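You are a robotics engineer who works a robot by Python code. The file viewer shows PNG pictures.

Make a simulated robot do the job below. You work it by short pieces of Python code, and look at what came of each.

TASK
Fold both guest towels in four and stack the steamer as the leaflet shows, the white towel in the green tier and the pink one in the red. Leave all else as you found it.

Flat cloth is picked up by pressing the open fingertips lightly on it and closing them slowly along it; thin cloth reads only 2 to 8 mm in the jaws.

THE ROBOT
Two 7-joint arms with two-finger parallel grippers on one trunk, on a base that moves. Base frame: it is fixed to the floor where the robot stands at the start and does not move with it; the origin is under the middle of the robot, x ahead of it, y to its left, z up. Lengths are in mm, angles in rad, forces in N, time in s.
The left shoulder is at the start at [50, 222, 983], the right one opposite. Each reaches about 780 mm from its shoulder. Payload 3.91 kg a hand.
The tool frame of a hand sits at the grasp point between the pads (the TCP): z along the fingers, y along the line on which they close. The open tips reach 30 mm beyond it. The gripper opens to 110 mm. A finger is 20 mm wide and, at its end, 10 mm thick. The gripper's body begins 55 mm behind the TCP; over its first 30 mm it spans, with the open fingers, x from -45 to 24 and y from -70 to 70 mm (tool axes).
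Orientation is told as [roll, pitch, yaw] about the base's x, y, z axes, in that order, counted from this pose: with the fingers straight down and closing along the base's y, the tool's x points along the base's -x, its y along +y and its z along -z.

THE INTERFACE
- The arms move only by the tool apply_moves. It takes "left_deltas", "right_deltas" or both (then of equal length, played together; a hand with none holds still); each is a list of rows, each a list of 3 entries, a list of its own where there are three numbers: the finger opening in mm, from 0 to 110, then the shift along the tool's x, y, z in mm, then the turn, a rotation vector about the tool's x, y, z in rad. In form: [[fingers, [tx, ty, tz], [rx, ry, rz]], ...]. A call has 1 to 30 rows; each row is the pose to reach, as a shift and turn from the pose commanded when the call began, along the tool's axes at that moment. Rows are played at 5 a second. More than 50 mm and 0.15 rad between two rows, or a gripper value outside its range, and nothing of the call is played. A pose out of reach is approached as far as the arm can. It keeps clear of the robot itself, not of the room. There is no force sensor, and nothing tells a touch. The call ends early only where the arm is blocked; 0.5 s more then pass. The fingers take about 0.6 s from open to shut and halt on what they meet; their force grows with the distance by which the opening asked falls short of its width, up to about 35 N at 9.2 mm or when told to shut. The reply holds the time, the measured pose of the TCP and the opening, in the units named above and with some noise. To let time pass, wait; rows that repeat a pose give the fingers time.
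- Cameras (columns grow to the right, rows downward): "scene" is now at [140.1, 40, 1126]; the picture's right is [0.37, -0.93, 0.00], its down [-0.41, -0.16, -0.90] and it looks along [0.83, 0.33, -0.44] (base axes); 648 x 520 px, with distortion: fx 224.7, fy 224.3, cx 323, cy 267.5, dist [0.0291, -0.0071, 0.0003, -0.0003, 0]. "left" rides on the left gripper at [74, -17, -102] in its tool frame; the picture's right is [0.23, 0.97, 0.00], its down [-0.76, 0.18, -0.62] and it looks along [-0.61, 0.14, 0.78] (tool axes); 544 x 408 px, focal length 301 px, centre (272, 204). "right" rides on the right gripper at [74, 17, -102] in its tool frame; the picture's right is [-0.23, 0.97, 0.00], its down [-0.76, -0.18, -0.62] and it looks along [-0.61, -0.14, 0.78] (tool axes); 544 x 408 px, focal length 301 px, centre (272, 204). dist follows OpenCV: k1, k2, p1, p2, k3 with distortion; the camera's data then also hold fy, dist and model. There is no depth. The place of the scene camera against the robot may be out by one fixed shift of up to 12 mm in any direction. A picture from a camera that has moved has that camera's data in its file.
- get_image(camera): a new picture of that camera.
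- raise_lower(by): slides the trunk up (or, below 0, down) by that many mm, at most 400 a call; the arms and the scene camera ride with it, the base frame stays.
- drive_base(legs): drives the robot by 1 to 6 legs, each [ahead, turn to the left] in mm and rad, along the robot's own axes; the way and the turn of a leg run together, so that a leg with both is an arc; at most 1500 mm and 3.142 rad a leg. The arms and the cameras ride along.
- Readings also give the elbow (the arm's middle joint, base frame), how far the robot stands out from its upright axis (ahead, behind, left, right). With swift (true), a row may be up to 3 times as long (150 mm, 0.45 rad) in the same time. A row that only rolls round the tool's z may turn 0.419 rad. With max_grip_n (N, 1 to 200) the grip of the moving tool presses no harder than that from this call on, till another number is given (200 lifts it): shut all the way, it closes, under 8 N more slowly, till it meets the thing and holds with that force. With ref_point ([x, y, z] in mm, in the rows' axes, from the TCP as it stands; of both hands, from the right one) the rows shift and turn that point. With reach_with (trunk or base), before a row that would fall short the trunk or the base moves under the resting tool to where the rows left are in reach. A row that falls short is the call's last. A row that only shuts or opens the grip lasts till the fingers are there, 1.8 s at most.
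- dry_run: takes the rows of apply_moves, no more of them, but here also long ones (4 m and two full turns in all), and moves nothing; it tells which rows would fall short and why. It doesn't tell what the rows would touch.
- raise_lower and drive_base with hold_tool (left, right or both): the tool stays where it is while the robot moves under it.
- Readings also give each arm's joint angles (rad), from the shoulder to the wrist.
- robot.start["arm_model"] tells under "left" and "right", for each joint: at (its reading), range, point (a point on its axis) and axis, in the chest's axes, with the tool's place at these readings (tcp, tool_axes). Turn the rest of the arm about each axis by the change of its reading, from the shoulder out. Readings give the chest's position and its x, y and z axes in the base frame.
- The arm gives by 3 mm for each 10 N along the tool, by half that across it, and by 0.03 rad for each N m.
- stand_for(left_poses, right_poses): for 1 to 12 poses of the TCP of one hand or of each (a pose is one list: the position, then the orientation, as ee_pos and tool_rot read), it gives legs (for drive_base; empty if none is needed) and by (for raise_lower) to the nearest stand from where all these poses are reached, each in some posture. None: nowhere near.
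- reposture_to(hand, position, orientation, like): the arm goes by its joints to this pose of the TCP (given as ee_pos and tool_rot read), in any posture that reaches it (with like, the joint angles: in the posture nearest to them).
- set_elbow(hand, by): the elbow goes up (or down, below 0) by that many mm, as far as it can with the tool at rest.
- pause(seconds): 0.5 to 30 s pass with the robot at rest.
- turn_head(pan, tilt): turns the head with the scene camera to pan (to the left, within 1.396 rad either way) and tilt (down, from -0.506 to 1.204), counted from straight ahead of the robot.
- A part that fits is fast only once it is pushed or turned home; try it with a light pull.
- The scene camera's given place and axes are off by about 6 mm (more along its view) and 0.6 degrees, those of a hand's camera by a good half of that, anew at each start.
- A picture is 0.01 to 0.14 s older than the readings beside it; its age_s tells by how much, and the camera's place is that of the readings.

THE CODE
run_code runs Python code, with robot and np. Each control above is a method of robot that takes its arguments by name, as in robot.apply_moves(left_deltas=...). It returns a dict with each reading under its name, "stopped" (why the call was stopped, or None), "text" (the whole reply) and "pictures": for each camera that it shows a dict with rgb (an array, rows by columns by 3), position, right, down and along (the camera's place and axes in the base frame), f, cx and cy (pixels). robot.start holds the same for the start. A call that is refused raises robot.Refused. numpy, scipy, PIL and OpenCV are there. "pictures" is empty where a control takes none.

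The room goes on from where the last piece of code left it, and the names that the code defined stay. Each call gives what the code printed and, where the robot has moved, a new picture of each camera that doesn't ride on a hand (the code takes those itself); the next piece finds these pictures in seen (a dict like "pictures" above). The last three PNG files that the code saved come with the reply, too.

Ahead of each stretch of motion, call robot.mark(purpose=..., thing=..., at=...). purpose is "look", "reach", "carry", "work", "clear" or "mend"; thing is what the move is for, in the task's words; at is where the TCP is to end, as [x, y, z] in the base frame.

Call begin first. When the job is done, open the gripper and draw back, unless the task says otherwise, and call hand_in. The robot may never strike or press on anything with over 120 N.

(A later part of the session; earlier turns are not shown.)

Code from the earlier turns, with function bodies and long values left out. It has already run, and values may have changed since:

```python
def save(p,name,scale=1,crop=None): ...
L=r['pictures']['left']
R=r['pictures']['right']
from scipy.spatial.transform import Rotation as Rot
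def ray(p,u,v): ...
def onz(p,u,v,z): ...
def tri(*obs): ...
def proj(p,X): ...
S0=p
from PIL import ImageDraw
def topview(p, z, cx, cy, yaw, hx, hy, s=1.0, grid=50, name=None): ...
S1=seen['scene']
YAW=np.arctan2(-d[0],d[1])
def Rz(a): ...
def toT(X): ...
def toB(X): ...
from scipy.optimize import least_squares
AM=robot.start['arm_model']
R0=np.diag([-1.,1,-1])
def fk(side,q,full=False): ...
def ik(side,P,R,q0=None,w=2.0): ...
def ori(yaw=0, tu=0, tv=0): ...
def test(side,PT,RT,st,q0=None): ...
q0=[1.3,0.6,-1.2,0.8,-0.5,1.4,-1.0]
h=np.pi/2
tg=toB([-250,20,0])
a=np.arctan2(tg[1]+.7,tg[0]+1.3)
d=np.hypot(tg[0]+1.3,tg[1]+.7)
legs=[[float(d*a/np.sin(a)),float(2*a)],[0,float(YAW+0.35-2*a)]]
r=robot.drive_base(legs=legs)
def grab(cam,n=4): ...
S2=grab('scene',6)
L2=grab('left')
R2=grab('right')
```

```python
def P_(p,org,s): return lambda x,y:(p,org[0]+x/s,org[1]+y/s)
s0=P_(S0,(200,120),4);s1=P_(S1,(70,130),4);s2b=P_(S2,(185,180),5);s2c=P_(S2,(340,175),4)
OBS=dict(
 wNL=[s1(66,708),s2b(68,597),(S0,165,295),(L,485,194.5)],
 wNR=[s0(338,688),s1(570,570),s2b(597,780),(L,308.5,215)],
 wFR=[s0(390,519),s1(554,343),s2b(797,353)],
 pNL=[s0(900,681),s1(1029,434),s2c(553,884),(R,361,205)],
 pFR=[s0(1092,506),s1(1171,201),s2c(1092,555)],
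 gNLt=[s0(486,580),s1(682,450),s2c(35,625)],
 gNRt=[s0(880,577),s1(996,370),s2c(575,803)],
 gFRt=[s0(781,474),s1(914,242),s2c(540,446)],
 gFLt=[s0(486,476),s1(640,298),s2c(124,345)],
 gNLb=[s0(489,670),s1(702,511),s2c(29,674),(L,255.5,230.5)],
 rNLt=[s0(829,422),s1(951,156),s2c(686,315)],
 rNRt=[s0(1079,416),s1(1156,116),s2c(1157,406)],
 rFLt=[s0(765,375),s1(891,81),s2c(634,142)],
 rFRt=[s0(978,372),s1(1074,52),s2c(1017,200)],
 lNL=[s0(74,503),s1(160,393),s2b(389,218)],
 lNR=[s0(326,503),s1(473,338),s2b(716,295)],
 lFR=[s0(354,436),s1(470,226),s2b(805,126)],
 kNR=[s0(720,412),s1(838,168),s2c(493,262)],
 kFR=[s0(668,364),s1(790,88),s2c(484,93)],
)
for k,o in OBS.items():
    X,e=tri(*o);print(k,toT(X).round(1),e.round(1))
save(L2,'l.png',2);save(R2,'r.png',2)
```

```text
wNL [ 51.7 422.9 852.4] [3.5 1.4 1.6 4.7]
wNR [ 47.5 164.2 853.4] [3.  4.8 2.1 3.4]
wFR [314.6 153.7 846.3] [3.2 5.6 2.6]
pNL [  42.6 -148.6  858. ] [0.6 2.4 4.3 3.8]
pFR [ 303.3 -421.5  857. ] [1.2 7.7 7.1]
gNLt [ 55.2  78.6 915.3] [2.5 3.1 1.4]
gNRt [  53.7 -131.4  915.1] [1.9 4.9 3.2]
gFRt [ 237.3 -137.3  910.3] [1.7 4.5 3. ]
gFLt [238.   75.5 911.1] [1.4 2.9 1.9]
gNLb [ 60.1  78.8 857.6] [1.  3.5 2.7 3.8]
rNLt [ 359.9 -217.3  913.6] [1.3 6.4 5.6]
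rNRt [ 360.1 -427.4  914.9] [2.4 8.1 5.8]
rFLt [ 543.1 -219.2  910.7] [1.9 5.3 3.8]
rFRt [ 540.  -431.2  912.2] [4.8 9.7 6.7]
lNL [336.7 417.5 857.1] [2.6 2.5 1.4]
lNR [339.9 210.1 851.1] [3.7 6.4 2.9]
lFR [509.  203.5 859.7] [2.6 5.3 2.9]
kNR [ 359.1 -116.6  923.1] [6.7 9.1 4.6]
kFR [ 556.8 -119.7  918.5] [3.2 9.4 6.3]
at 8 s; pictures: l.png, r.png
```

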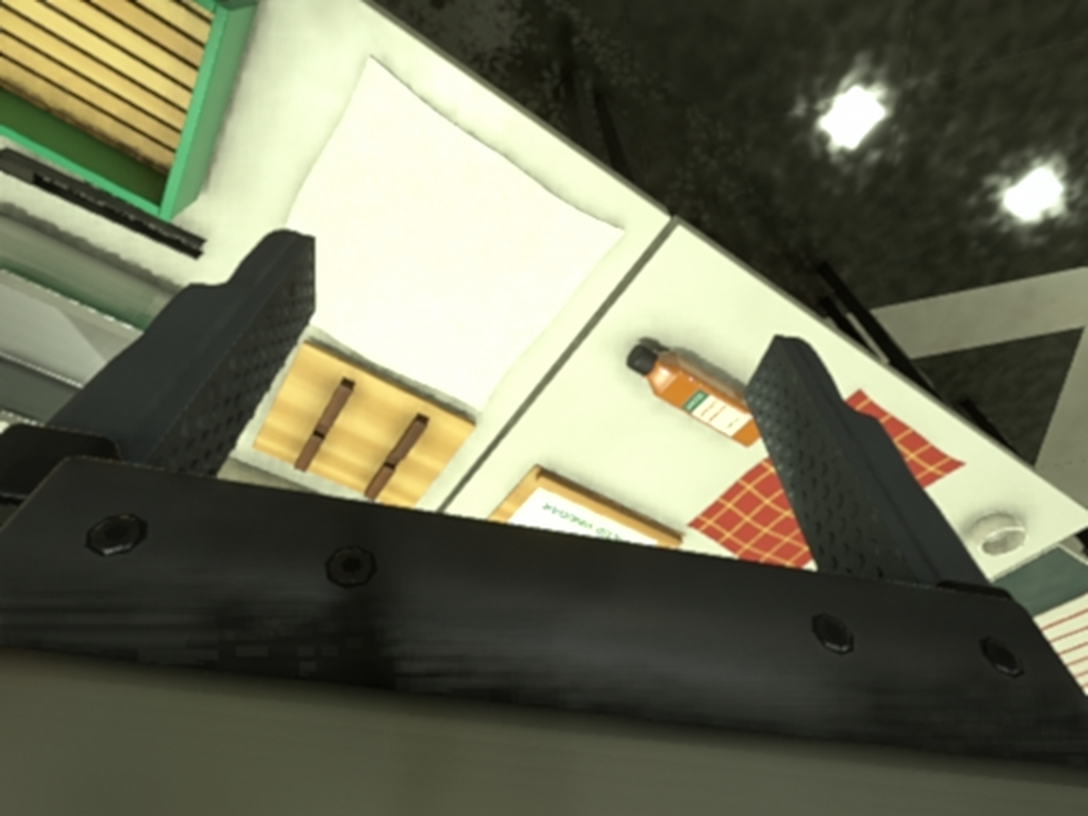

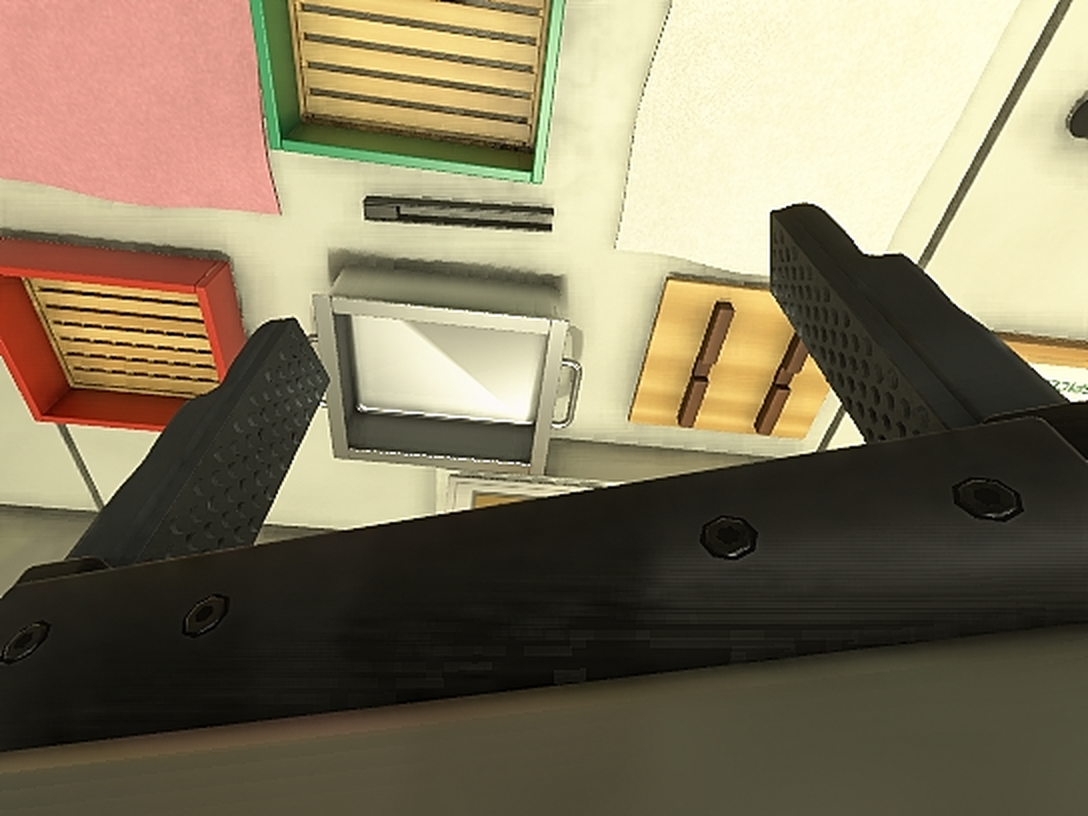

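```python
l2=P_(L2,(0,0),2);r2=P_(R2,(0,0),2)
for x,c in [(S0,'scene'),(S1,'scene'),(S2,'scene'),(L,'left'),(L2,'left'),(R,'right'),(R2,'right')]: x['cam']=c
OBS['wNL']+=[l2(624,231)];OBS['wNR']+=[l2(371,56)];OBS['wFR']+=[r2(614,248)]
OBS['wFL']=[s2b(383,251),l2(480,412),s1(172,418)]
OBS['pFL']=[s2c(526,418),r2(281,213)]
OBS['gFRt']+=[r2(270,149)];OBS['gFLt']+=[r2(542,183),l2(170,221)]
OBS['rNLt']+=[r2(206,286)];OBS['rFRt']+=[r2(35,421)]
OBS['lNL']+=[l2(475,425)];OBS['lNR']+=[r2(667,279),l2(303,344)];OBS['lFR']+=[r2(629,422),l2(253,447)]
OBS['kNR']+=[r2(314,294)];OBS['kFR']+=[r2(333,457)]
OBS['kNL']=[s2c(114,192),r2(568,322)];OBS['kFL']=[s2c(167,50),r2(545,474)]
OBS['tabL']=[s2b(-25,643),l2(673,219),s1(-8,785)] 
del OBS['tabL']
CAMS=['scene','left','right']
CAL={c:np.zeros(6) for c in CAMS}
def corr(p,cal=None,ex=None):
    c=(CAL if cal is None else cal)[p['cam']].copy()
    if ex is not None:c=c+ex
    M=np.stack([p['right'],p['down'],p['along']],1)
    U,_,Vt=np.linalg.svd(M);M=U@Vt
    q=dict(p);q['position']=np.array(p['position'])+M@c[:3]
    M=M@Rot.from_rotvec(c[3:]).as_matrix()
    q['right'],q['down'],q['along']=M.T
    return q
def bundle(OBS,extra=None,verbose=True):
    keys=list(OBS);pics=[];
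    for k in keys:
        for o in OBS[k]:
            if not any(o[0] is x for x in pics):pics.append(o[0])
    idx=lambda p:[i for i,x in enumerate(pics) if x is p][0]
    X0=np.array([tri(*[(corr(p),u,v) for p,u,v in OBS[k]])[0] for k in keys])
    n=len(keys);m=len(pics)
    per=[[(j,o[1],o[2]) for j,k in enumerate(keys) for o in OBS[k] if o[0] is p] for p in pics]
    per=[np.array(a) for a in per]
    sig={'scene':[7,7,8,.008,.008,.008],'left':[2.5,2.5,3,.005,.005,.005],'right':[2.5,2.5,3,.005,.005,.005]}
    es=np.array([.8,.8,.8,.002,.002,.002])
    def f(x):
        cal={c:x[6*i:6*i+6]*sig[c] for i,c in enumerate(CAMS)}
        ex=x[18:18+6*m].reshape(m,6)*es;X=x[18+6*m:].reshape(n,3)
        res=[x[:18+6*m]]
        for i,p in enumerate(pics):
            a=per[i];res.append(((proj(corr(p,cal,ex[i]),X[a[:,0].astype(int)])-a[:,1:])/0.6).ravel())
        if extra: res.append(np.array(extra(dict(zip(keys,X)))))
        return np.concatenate(res)
    s=least_squares(f,np.r_[np.zeros(18+6*m),X0.ravel()],loss='soft_l1',f_scale=2,x_scale='jac')
    for i,c in enumerate(CAMS):CAL[c]=s.x[6*i:6*i+6]*sig[c]
    X=dict(zip(keys,s.x[18+6*m:].reshape(n,3)))
    ex=s.x[18:18+6*m].reshape(m,6)*es
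    if verbose:
        print(CAL,s.cost)
        for k in keys: print(k,toT(X[k]).round(1),[round(float(np.linalg.norm(proj(corr(p,None,ex[idx(p)]),X[k])[0]-[u,v])),1) for p,u,v in OBS[k]])
    return X
def flat(X):
    out=[]
    for grp,s in [(['wNL','wNR','wFR','wFL','pNL','pFR','pFL'],1.5),(['gNLt','gNRt','gFRt','gFLt','rNLt','rNRt','rFLt','rFRt'],.7),(['lNL','lNR','lFR'],.7),(['kNR','kFR','kNL','kFL'],.7)]:
        z=np.array([X[k][2] for k in grp]);out+=list((z-z.mean())/s)
    return out
XB=bundle(OBS,flat)
```

```text
{'scene': array([ 1.252,  4.773,  3.852,  0.013, -0.008,  0.009]), 'left': array([-0.99 , -0.212, -3.763,  0.001,  0.   , -0.   ]), 'right': array([1.914, 1.098, 0.795, 0.   , 0.001, 0.005])} 49.56884910353363
wNL [ 53.6 423.8 856.7] [0.5, 0.3, 0.5, 0.3, 0.2]
wNR [ 47.4 165.6 857.3] [0.9, 0.4, 0.5, 0.6, 0.3]
wFR [309.9 154.4 856.3] [0.4, 0.7, 0.6, 0.5]
pNL [  46.2 -145.   856.5] [0.3, 1.0, 0.3, 0.2]
pFR [ 302.4 -415.3  857.3] [1.0, 0.4, 0.6]
gNLt [ 57.3  81.  916.3] [0.8, 0.8, 0.3]
gNRt [  54.1 -126.6  916. ] [0.3, 0.3, 0.2]
gFRt [ 232.7 -131.8  915.8] [0.6, 0.0, 0.6, 0.6]
gFLt [236.7  77.5 916. ] [0.3, 0.5, 0.5, 0.5, 0.3]
gNLb [ 59.   80.8 862.3] [0.4, 0.2, 0.2, 0.4]
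rNLt [ 356.9 -211.1  916.2] [0.2, 0.4, 1.6, 1.2]
rNRt [ 356.6 -418.9  916.1] [0.3, 0.4, 0.1]
rFLt [ 536.6 -213.3  916.2] [0.5, 0.9, 0.4]
rFRt [ 533.9 -422.4  916.1] [0.9, 0.4, 0.3, 0.1]
lNL [336.2 417.6 866. ] [0.3, 0.7, 0.4, 0.5]
lNR [332.5 209.2 865.4] [0.6, 1.5, 0.2, 0.2, 0.9]
lFR [512.9 206.4 865.8] [0.7, 0.5, 0.4, 0.3, 0.4]
kNR [ 347.5 -110.   930.7] [1.8, 1.2, 1.4, 0.5]
kFR [ 541.  -114.4  930.3] [0.5, 1.0, 0.6, 0.5]
wFL [320.2 415.  856.4] [0.6, 0.5, 0.2]
pFL [ 307.9 -155.7  857.2] [0.4, 0.2]
kNL [352.  111.  930.4] [0.9, 0.6]
kFL [542.9 110.1 930.4] [1.3, 0.8]
at 8 s; pictures: none, as the robot has not moved
```

```python
from scipy.spatial.transform import Slerp
from scipy.interpolate import PchipInterpolator
CMD={};LAST={}
def meas(r,s):
    return toT(r[s+'_ee_pos']),Rz(-YAW)@Rot.from_euler('xyz',r[s+'_tool_rot']).as_matrix()@R0
def sync(r,sides=('left','right'),gap=None):
    for s in sides:
        P,Rm=meas(r,s);CMD[s]=(P,Rm,CMD[s][2] if s in CMD else 110.)
def path(side,wps,vmax=42,wmax=.13,n=None,ease=True,start=None):
    """wps: list of (P,R,gap); smooth curve through them from the commanded pose"""
    W=[start or CMD[side]]+list(wps)
    W=[(np.array(a,float),b,float(c)) for a,b,c in W]
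    d=[max(np.linalg.norm(b[0]-a[0])/vmax,Rot.from_matrix(b[1]@a[1].T).magnitude()/wmax,abs(b[2]-a[2])/40,1e-3) for a,b in zip(W,W[1:])]
    t=np.r_[0,np.cumsum(d)]
    Pf=PchipInterpolator(t,np.array([w[0] for w in W])) if len(W)>2 else (lambda x:np.array([W[0][0]+(W[1][0]-W[0][0])*xx/t[-1] for xx in x]))
    Rf=Slerp(t,Rot.from_matrix([w[1] for w in W]))
    tt=np.linspace(0,t[-1],400);PP=Pf(tt);RR=Rf(tt)
    c=np.r_[0,np.cumsum(np.maximum(np.maximum(np.linalg.norm(np.diff(PP,axis=0),axis=1)/vmax,(RR[1:]*RR[:-1].inv()).magnitude()/wmax),np.abs(np.diff(np.interp(tt,t,[w[2] for w in W])))/40)+1e-9)]
    if n is None:n=int(np.ceil(c[-1]-1e-4))+(1 if ease and c[-1]>1.5 else 0)
    n=max(n,1)
    if ease and n>=3:
        w=np.ones(n);w[0]=w[-1]=.5
    else:w=np.ones(n)
    x=np.clip(np.interp(np.cumsum(w)/w.sum()*c[-1],c,tt),0,t[-1])
    return list(zip(Pf(x),Rf(x).as_matrix(),np.interp(x,t,[w[2] for w in W])))
def both(wl,wr,**k):
    if 'n' not in k: k['n']=max(len(path('left',wl,**k)),len(path('right',wr,**k)))
    return path('left',wl,**k),path('right',wr,**k)
def rows(side,pa):
    P0,Rc,_=CMD[side]
    return [[float(np.clip(g,0,110)),[float(x) for x in Rc.T@(np.array(P)-P0)],[float(x) for x in Rot.from_matrix(Rc.T@Rm).as_rotvec()]] for P,Rm,g in pa]
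def args(l,r):
    a={}
    if l:a['left_deltas']=rows('left',l)
    if r:a['right_deltas']=rows('right',r)
    return a
def dry(l=None,r=None):
    x=robot.dry_run(**args(l,r));print(x['text']);return x
def report(x,sides=('left','right')):
    for s in sides:
        P,Rm=meas(x,s);print(s,'at',P.round(1),'err',(P-CMD[s][0]).round(1),'rot',Rot.from_matrix(Rm@CMD[s][1].T).as_rotvec().round(3),'gap',x[s+'_finger_gap'],'q',np.round(x[s+'_joint angles'],2),'elb',toT(x[s+'_elbow']).round())
    print('t',x['time'],'stopped',x['stopped'],'chest',toT(x['chest position']).round(1))
def play(l=None,r=None,quiet=False,**k):
    global LAST
    n=len(l or r)
    for i in range(0,n,30):
        a=l[i:i+30] if l else None;b=r[i:i+30] if r else None
        x=robot.apply_moves(**args(a,b),**k);LAST=x
        if a:CMD['left']=a[-1]
        if b:CMD['right']=b[-1]
        if x['stopped']:print('STOPPED',x['text']);break
    if not quiet:report(x,[s for s,v in(('left',l),('right',r)) if v])
    return x
def mark(p,thing,PT): robot.mark(purpose=p,thing=thing,at=[float(round(v)) for v in toB(PT)])
sync(r);print(CMD)
for yl,yr in[(h,-h),(-h,h)]:
    a,b=both([((288,398,960),ori(yl),45)],[((279,175,960),ori(yr),45)])
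    print(len(a));dry(a,b)
```

```text
{'left': (array([ -28.558,  281.641, 1305.3  ]), array([[-0.943, -0.332, -0.003],
       [-0.332,  0.943, -0.   ],
       [ 0.003,  0.001, -1.   ]]), 110.0), 'right': (array([ 153.477,   64.085, 1299.4  ]), array([[-0.944, -0.329,  0.   ],
       [-0.329,  0.944,  0.   ],
       [ 0.   ,  0.   , -1.   ]]), 110.0)}
16
every row is in reach
16
left hand would fall short: row 8, 9, 10, 11, 12, 13, 14, 15, 16 (row 8: joint 6, 7 at its end (1 is at the shoulder); short by 17.0 mm and 0.07 rad; another posture of the arm reaches the last pose; with reach_with the robot looks for a place from which the rows are in reach)
right hand would fall short: row 12, 13, 14, 15, 16 (row 12: joint 7 at its end (1 is at the shoulder); short by 15.0 mm and 0.052 rad; another posture of the arm reaches the last pose; with reach_with the robot looks for a place from which the rows are in reach)
at 8 s; pictures: scene
```

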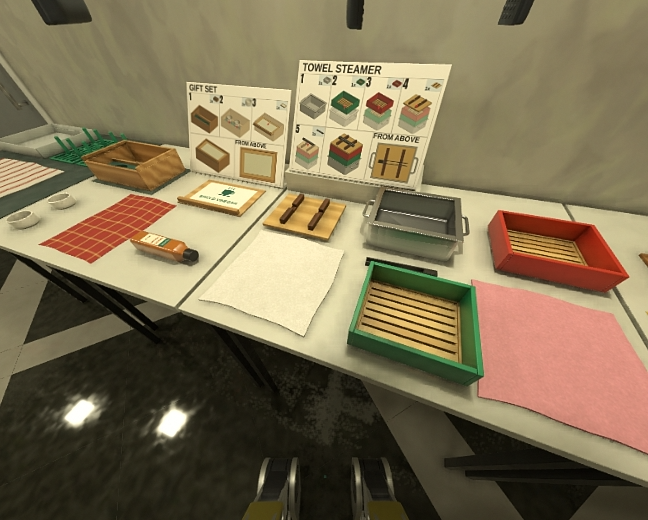

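```python
def seq(l=None,r=None): return dry(l,r)
Lw=[((288,398,960),ori(h),45),((288,398,886),ori(h),45),((288,398,886),ori(h),0),((250,400,960),ori(h,.2),0),((180,402,1000),ori(h,.4),0),((110,404,960),ori(h,.5),0),((70,406,890),ori(h,.5),0)]
Rw=[((279,173,960),ori(-h),45),((279,173,886),ori(-h),45),((279,173,886),ori(-h),0),((243,176,960),ori(-h,.2),0),((175,178,1000),ori(-h,.4),0),((105,180,960),ori(-h,.5),0),((65,182,890),ori(-h,.5),0)]
dry(Lw,Rw)
print(toT([287.6,30.2,0]))
```

```text
left hand would fall short: row 2, 3 (row 2: the arm is stretched; short by 33.0 mm and 0.0 rad; another posture of the arm reaches the last pose; with reach_with the robot looks for a place from which the rows are in reach)
[-245.249   21.723    0.   ]
at 8 s; pictures: scene
```

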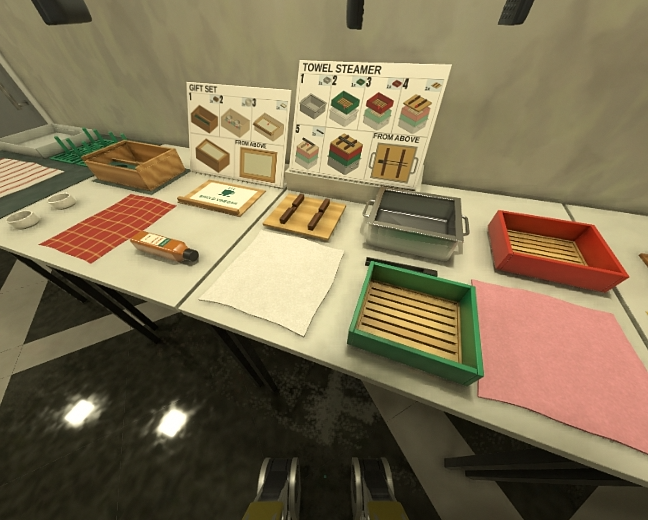

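```python
mark('reach','white towel',(284,285,945))
r=robot.drive_base(legs=[[45,0]]);print(r['stopped'],r['time'],toT([*r['robot x, y, heading'][:2],0]),r['robot x, y, heading'][2]-YAW)
sync(r)
dry(Lw,Rw)
a,b=both([((288,398,950),ori(h),55)],[((279,173,950),ori(-h),55)])
x=robot.dry_run(**args(a,b));print(x['text'])
if x['text'].startswith('every'):
    play(a,b)
    L3=grab('left');R3=grab('right');save(L3,'l.png',2);save(R3,'r.png',2)
```

```text
None 9.4 [-208.559   33.924    0.   ] 0.3345347751324146
every row is in reach
every row is in reach
left at [290.4 399.8 951.8] err [2.4 1.8 1.8] rot [ 0.    -0.001  0.003] gap 55.3 q [ 1.71  0.33 -2.08  0.93 -1.17  1.29 -1.39] elb [  11.  433. 1213.]
right at [281.1 172.9 949.6] err [ 2.1 -0.1 -0.4] rot [-0.005 -0.     0.   ] gap 54.6 q [ 1.8   0.13 -2.11  1.26 -1.17  1.18 -0.24] elb [ 200.  -85. 1242.]
t 13.3 stopped None chest [-204.1   32.7 1182.8]
at 13 s; pictures: scene, l.png, r.png
```

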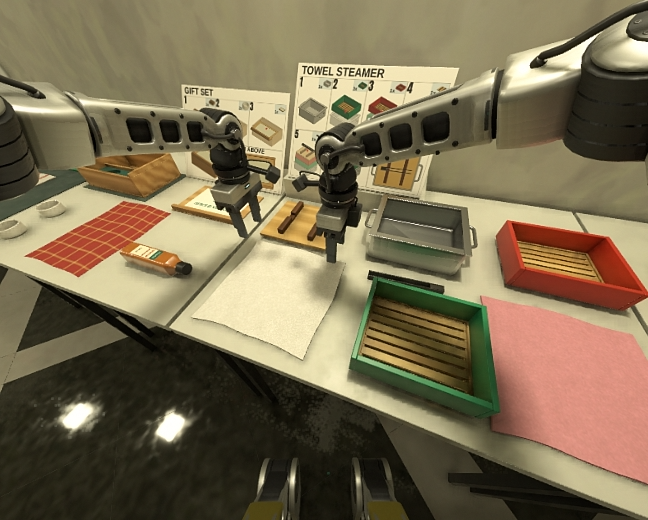

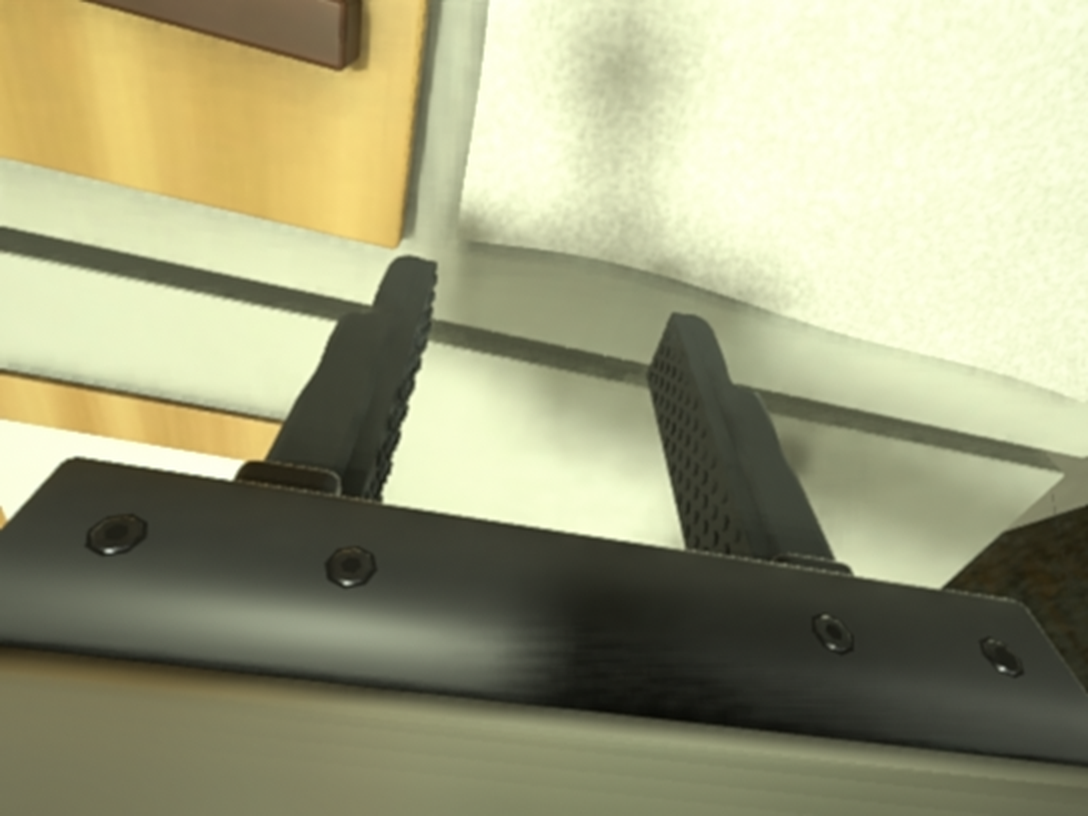

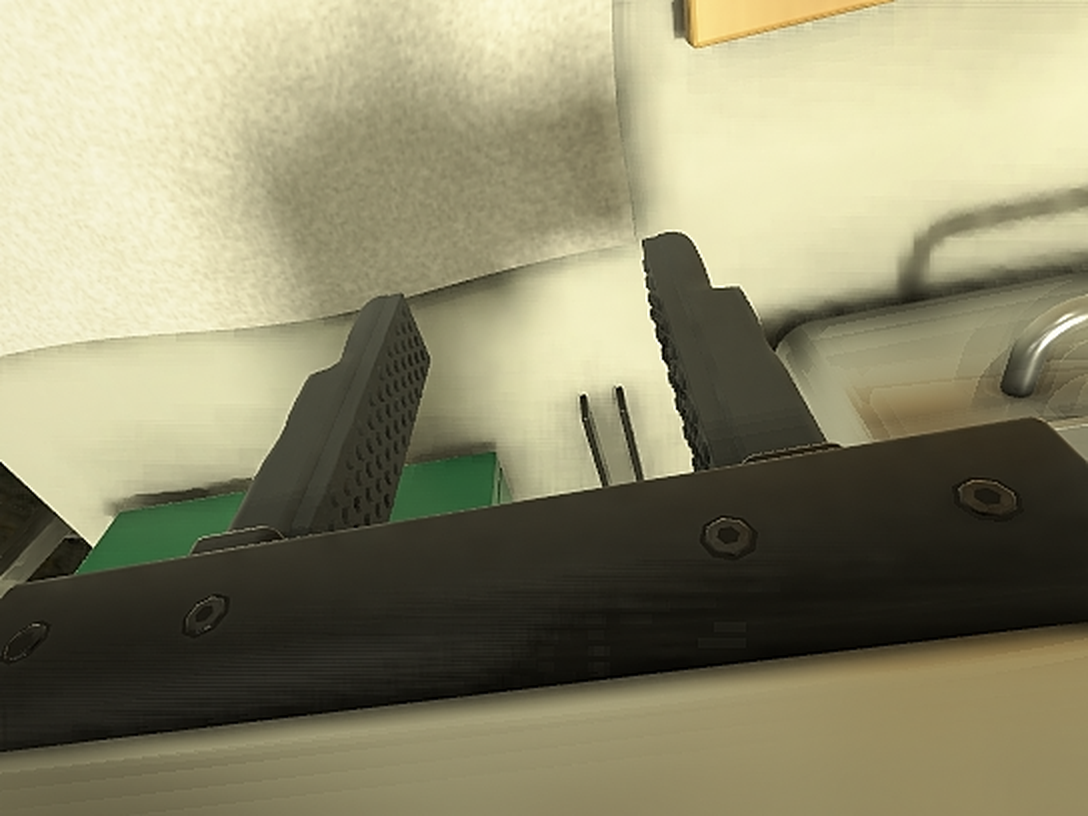

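```python
L3['cam']='left';R3['cam']='right'
l3=P_(L3,(0,0),2);r3=P_(R3,(0,0),2)
OBS['wFL']+=[l3(459,240)];OBS['wFR']+=[r3(636,243)]
OBS['lNL']+=[l3(397,247)];OBS['lNR']+=[r3(696,46)]
OBS['gFLt']+=[]
XB=bundle(OBS,flat)
ZC=np.mean([XB[k][2] for k in['wNL','wNR','wFR','wFL']])
def T(p,u,v,z): return toT(onz(corr(p),u,v,z))
def tv(p,z,uc,vc,hu,hv,s,grid=20,name=None):
    c=toB([uc,vc,0]);im=topview(corr(p),z,c[0],c[1],YAW,hu,hv,s)
    d=ImageDraw.Draw(im)
    for u in np.arange(np.ceil((uc-hu)/grid)*grid,uc+hu,grid):
        y=(uc+hu-u)*s
        for v in np.arange(np.ceil((vc-hv)/grid)*grid,vc+hv,grid):
            x=(vc+hv-v)*s;d.line([x-3,y,x+3,y],fill=(0,0,255));d.line([x,y-3,x,y+3],fill=(0,0,255))
        d.text((2,y-5),str(int(u)),fill=(255,0,0))
    for v in np.arange(np.ceil((vc-hv)/grid)*grid,vc+hv,grid): d.text(((vc+hv-v)*s-8,2),str(int(v)),fill=(255,0,0))
    if name:im.save(name)
    return im
tv(L3,ZC,230,390,130,70,4,name='a.png');tv(R3,ZC,230,180,130,70,4,name='b.png')
```

```text
{'scene': array([ 1.616,  4.157,  4.505,  0.012, -0.009,  0.008]), 'left': array([-1.552,  0.321, -3.117,  0.002,  0.001, -0.002]), 'right': array([2.077, 2.332, 1.832, 0.001, 0.001, 0.004])} 50.91317623794119
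wNL [ 53.9 424.  856. ] [0.5, 0.3, 0.5, 0.3, 0.2]
wNR [ 48.1 165.5 856.7] [0.9, 0.4, 0.4, 0.6, 0.2]
wFR [311.6 154.9 855.3] [0.4, 0.8, 0.6, 0.4, 0.1]
pNL [  47.6 -145.4  855.9] [0.3, 0.9, 0.3, 0.1]
pFR [ 304.4 -415.5  856.8] [1.0, 0.4, 0.6]
gNLt [ 58.4  81.  915.6] [0.9, 0.8, 0.3]
gNRt [  55.5 -126.9  915.3] [0.3, 0.4, 0.2]
gFRt [ 234.3 -131.8  915.1] [0.5, 0.0, 0.6, 0.6]
gFLt [238.1  77.8 915.3] [0.3, 0.5, 0.5, 0.5, 0.4]
gNLb [ 59.9  80.7 861.7] [0.4, 0.2, 0.1, 0.4]
rNLt [ 358.8 -211.   915.5] [0.2, 0.4, 1.6, 1.3]
rNRt [ 359.  -419.3  915.4] [0.3, 0.3, 0.1]
rFLt [ 538.4 -212.9  915.5] [0.5, 0.9, 0.4]
rFRt [ 536.2 -422.4  915.4] [0.9, 0.4, 0.3, 0.1]
lNL [338.1 418.8 864.2] [0.3, 0.8, 0.5, 0.7, 0.1]
lNR [334.2 210.1 863.7] [0.5, 1.4, 0.2, 0.2, 0.9, 0.1]
lFR [515.  207.3 864.1] [0.8, 0.6, 0.4, 0.4, 0.5]
kNR [ 349.4 -109.9  929.8] [1.8, 1.2, 1.5, 0.5]
kFR [ 543.2 -114.   929.4] [0.6, 1.0, 0.6, 0.5]
wFL [318.7 414.8 856.6] [0.4, 0.9, 0.3, 0.1]
pFL [ 309.5 -155.5  856.6] [0.3, 0.2]
kNL [353.6 111.5 929.5] [0.9, 0.6]
kFL [544.8 110.8 929.4] [1.3, 0.7]
at 13 s; pictures: a.png, b.png
```

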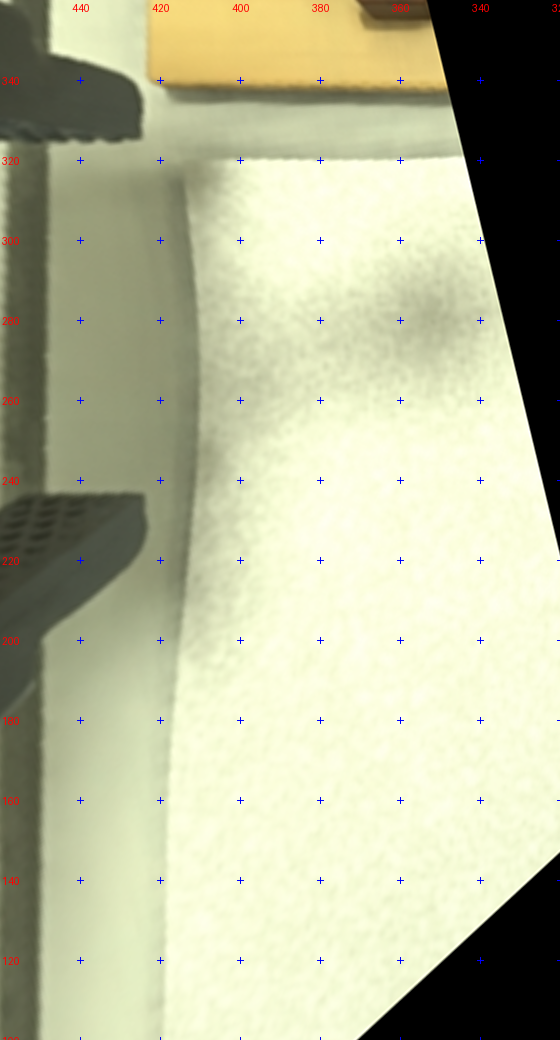

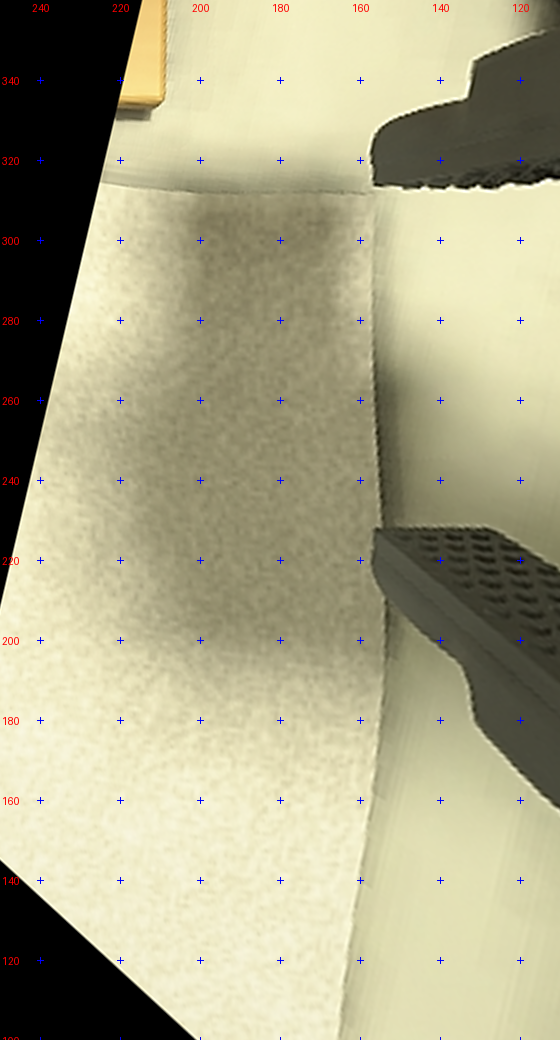

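```python
def resync(sides=('left','right'),x=None):
    x=x or LAST
    for s in sides:
        P,Rm=meas(x,s);CMD[s]=(P,CMD[s][1],CMD[s][2])
resync()
mark('reach','white towel',(285,285,885))
a,b=both([((289,397,891),ori(h),50)],[((281,171,891),ori(-h),50)],vmax=25)
a+=[(np.array([289,397,885.]),ori(h),50)];b+=[(np.array([281,171,885.]),ori(-h),50)]
play(a,b)
def hands(sc=2,crop=None):
    global LI,RI
    LI=grab('left',2);RI=grab('right',2);LI['cam']='left';RI['cam']='right'
    save(LI,'l.png',sc,crop);save(RI,'r.png',sc,crop)
hands()
```

```text
left at [287.7 395.8 884.7] err [-1.3 -1.2 -0.3] rot [-0.     0.001  0.003] gap 50.5 q [ 1.58  0.29 -2.09  0.87 -1.21  1.19 -1.4 ] elb [  19.  420. 1175.]
right at [279.2 172.3 886. ] err [-1.8  1.3  1. ] rot [0.001 0.004 0.004] gap 50.4 q [ 1.68  0.11 -2.15  1.22 -1.23  1.08 -0.24] elb [ 201.  -75. 1206.]
t 14.7 stopped None chest [-204.3   32.6 1182.8]
at 15 s; pictures: scene, l.png, r.png
```

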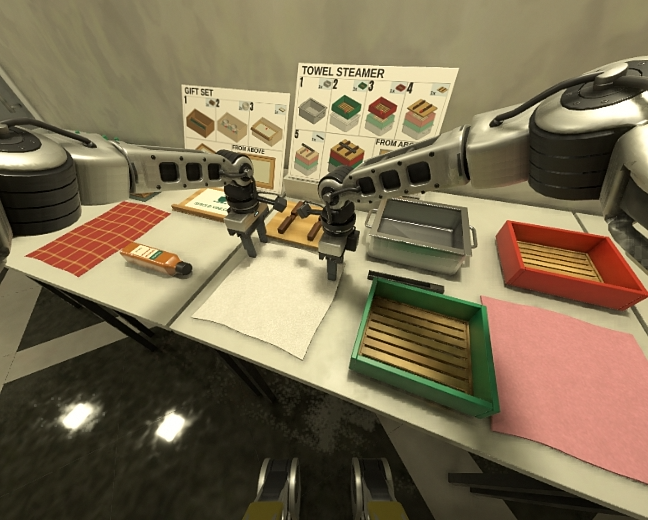

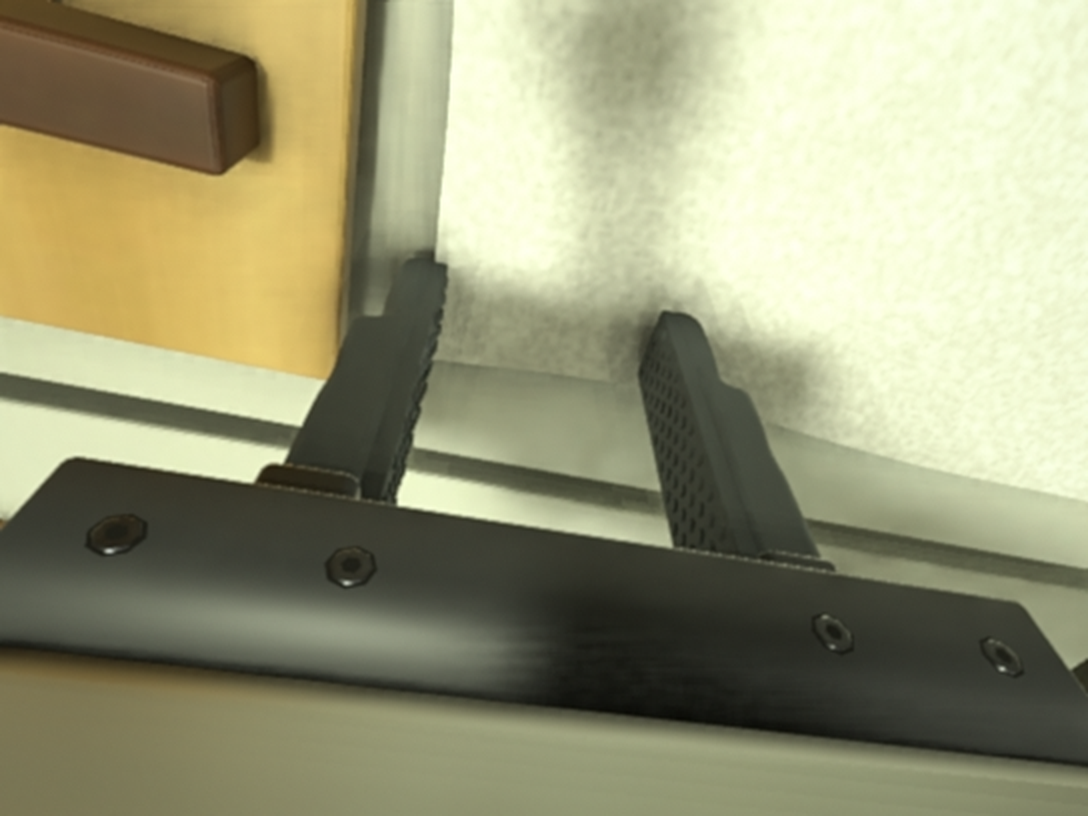

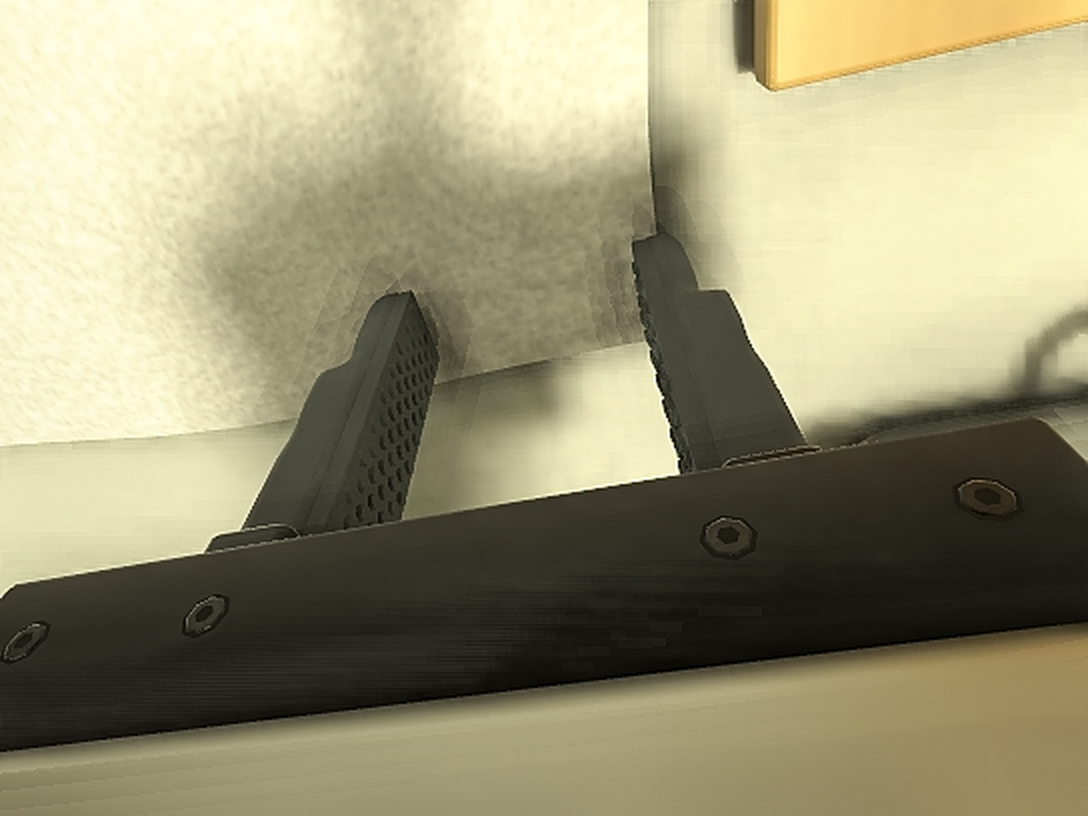

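```python
def sh(side,d,g=None,R_=None):
    P,Rm,g0=CMD[side];return (P+np.array(d,float),Rm if R_ is None else R_,g0 if g is None else g)
L4,R4=LI,RI
play([sh('left',(0,0,-3))],[sh('right',(0,0,-3.5))])
hands(3,(160,60,400,240))
```

```text
left at [289.9 394.3 882.5] err [ 0.9 -2.7  0.5] rot [-0.     0.001  0.005] gap 50.5 q [ 1.57  0.29 -2.09  0.85 -1.21  1.19 -1.41] elb [  19.  421. 1173.]
right at [280.5 171.8 883.4] err [-0.5  0.8  1.9] rot [0.003 0.004 0.002] gap 49.8 q [ 1.67  0.1  -2.15  1.2  -1.24  1.08 -0.25] elb [ 203.  -75. 1205.]
t 15.3 stopped None chest [-206.1   33.2 1183.3]
at 15 s; pictures: scene, l.png, r.png
```

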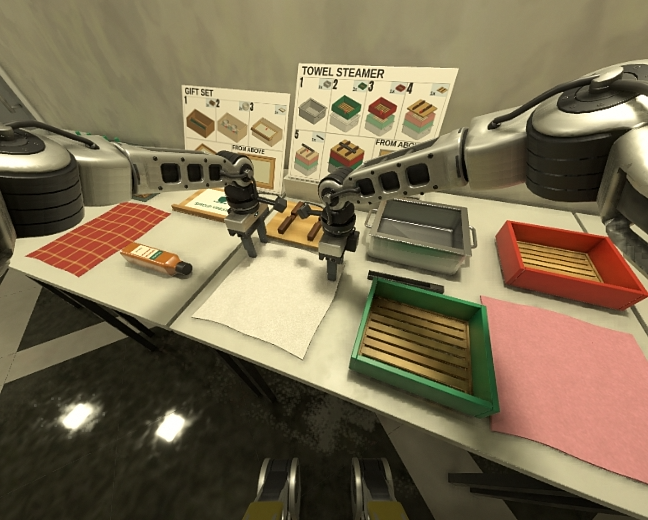

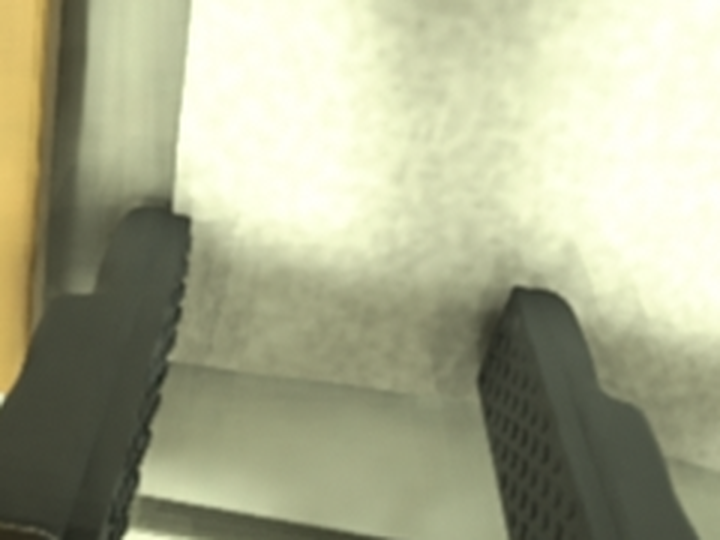

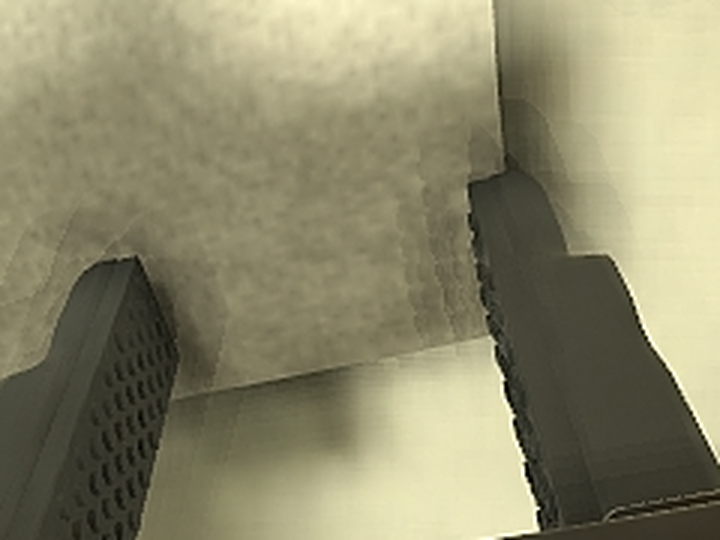

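```python
L5,R5=LI,RI
mark('work','white towel',(285,285,883))
gs=[44,37,30,23,16,9,3,0,0]
a=[sh('left',(0,0,0),g) for g in gs];b=[sh('right',(0,0,1),g) for g in gs]
play(a,b)
hands()
```

```text
left at [289.9 394.  882.6] err [ 0.9 -3.   0.6] rot [ 0.002 -0.005 -0.002] gap 4.9 q [ 1.57  0.29 -2.09  0.87 -1.22  1.18 -1.41] elb [  19.  423. 1174.]
right at [280.7 171.8 884.9] err [-0.3  0.8  2.4] rot [0.007 0.    0.001] gap 4.9 q [ 1.68  0.11 -2.15  1.21 -1.24  1.08 -0.24] elb [ 203.  -71. 1203.]
t 18.9 stopped None chest [-206.    33.3 1183.2]
at 19 s; pictures: scene, l.png, r.png
```

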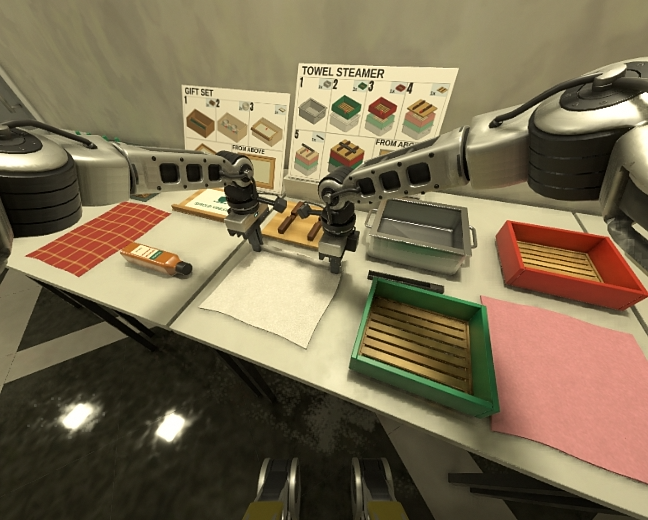

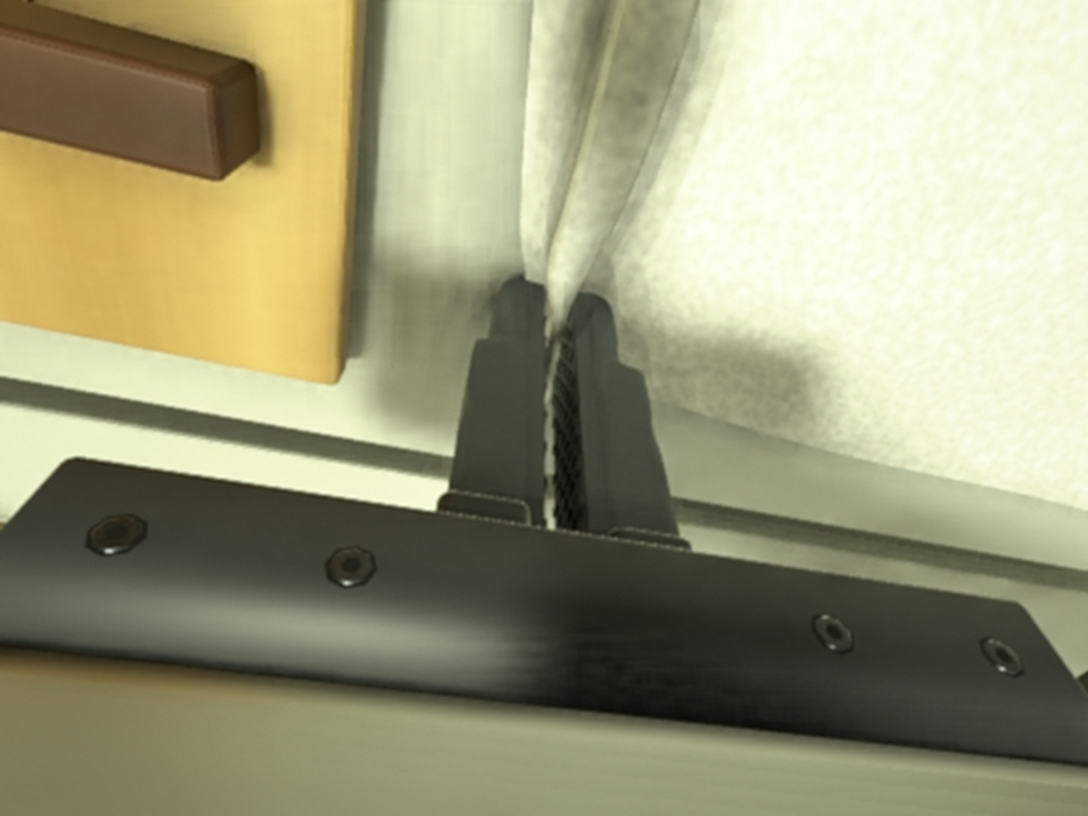

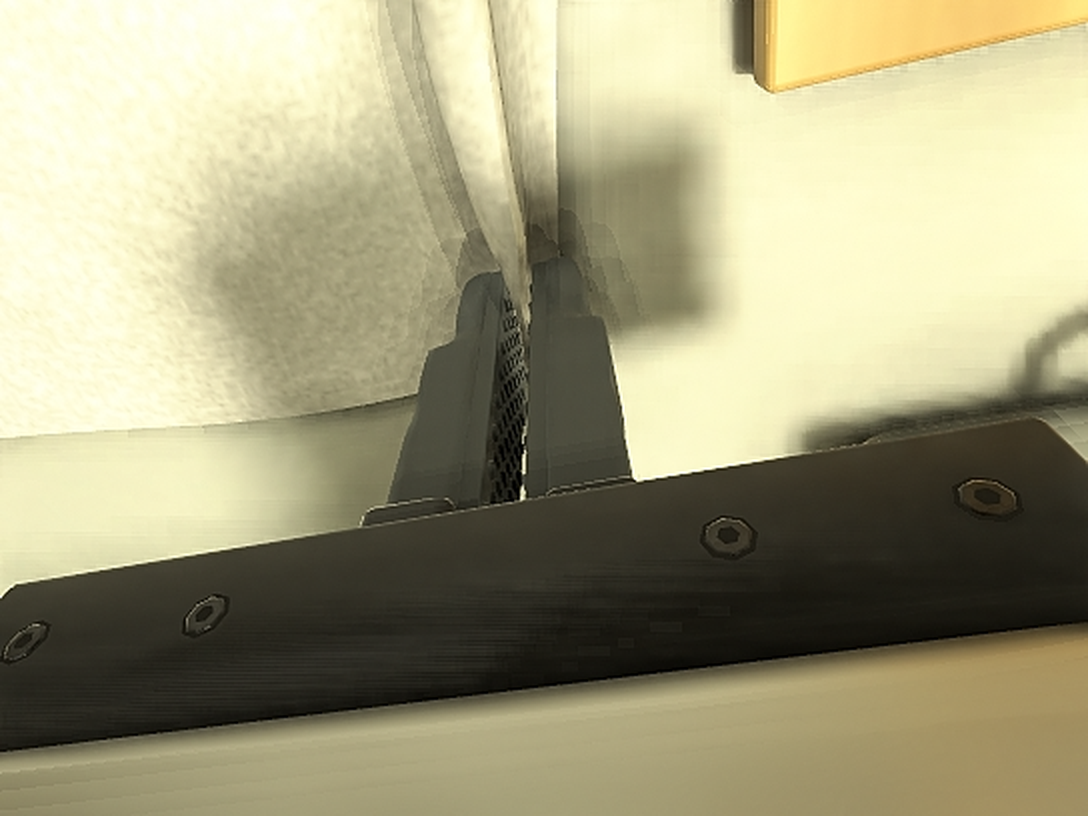

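```python
S5=grab('scene',2);S5['cam']='scene'
ZT=853.5
print(T(S5,199.5,307.5,856),T(S5,306,348,856))
def tip(u,v,z,Rm,g): return (np.array([u,v,z],float)-30*Rm[:,2],Rm,g)
def arc(u0,v0,u1,v1,yaw,H,zend,tilt,g=0,n=8):
    out=[]
    for k in range(1,n+1):
        a=np.pi*k/n;s=(1-np.cos(a))/2
        out.append(tip(u0+(u1-u0)*s,v0+(v1-v0)*s,ZT+H*np.sin(a)*(1-0)+zend*s**2,ori(yaw,tilt*k/n),g))
    return out
CMD['left']=(CMD['left'][0]+[.5,-2,0],*CMD['left'][1:])
wl=arc(288,395,137,401,h,68,18,.6);wr=arc(280,171.5,131,178,-h,68,18,.6)
a,b=both(wl,wr,vmax=17)
print(len(a));x=dry(a,b)
if x['text'].startswith('every'):
    mark('work','white towel',(a[-1][0]+b[-1][0])/2)
    play(a,b);hands()
```

```text
[ 78.42  423.993 856.   ] [ 69.664 168.515 856.   ]
15
every row is in reach
left at [117.3 401.7 895.6] err [-2.8  0.7 -0.7] rot [ 0.002 -0.004  0.004] gap 4.8 q [ 1.6   1.18 -2.12  2.17 -2.46  0.74 -0.5 ] elb [-200.  558. 1179.]
right at [113.7 178.2 895.8] err [-0.3  0.2 -0.5] rot [ 0.003 -0.001  0.   ] gap 4.2 q [ 1.81 -0.24 -2.2   1.9  -1.96  1.34  1.02] elb [ 148.   14. 1243.]
t 22.4 stopped None chest [-206.2   34.1 1185.8]
at 22 s; pictures: scene, l.png, r.png
```

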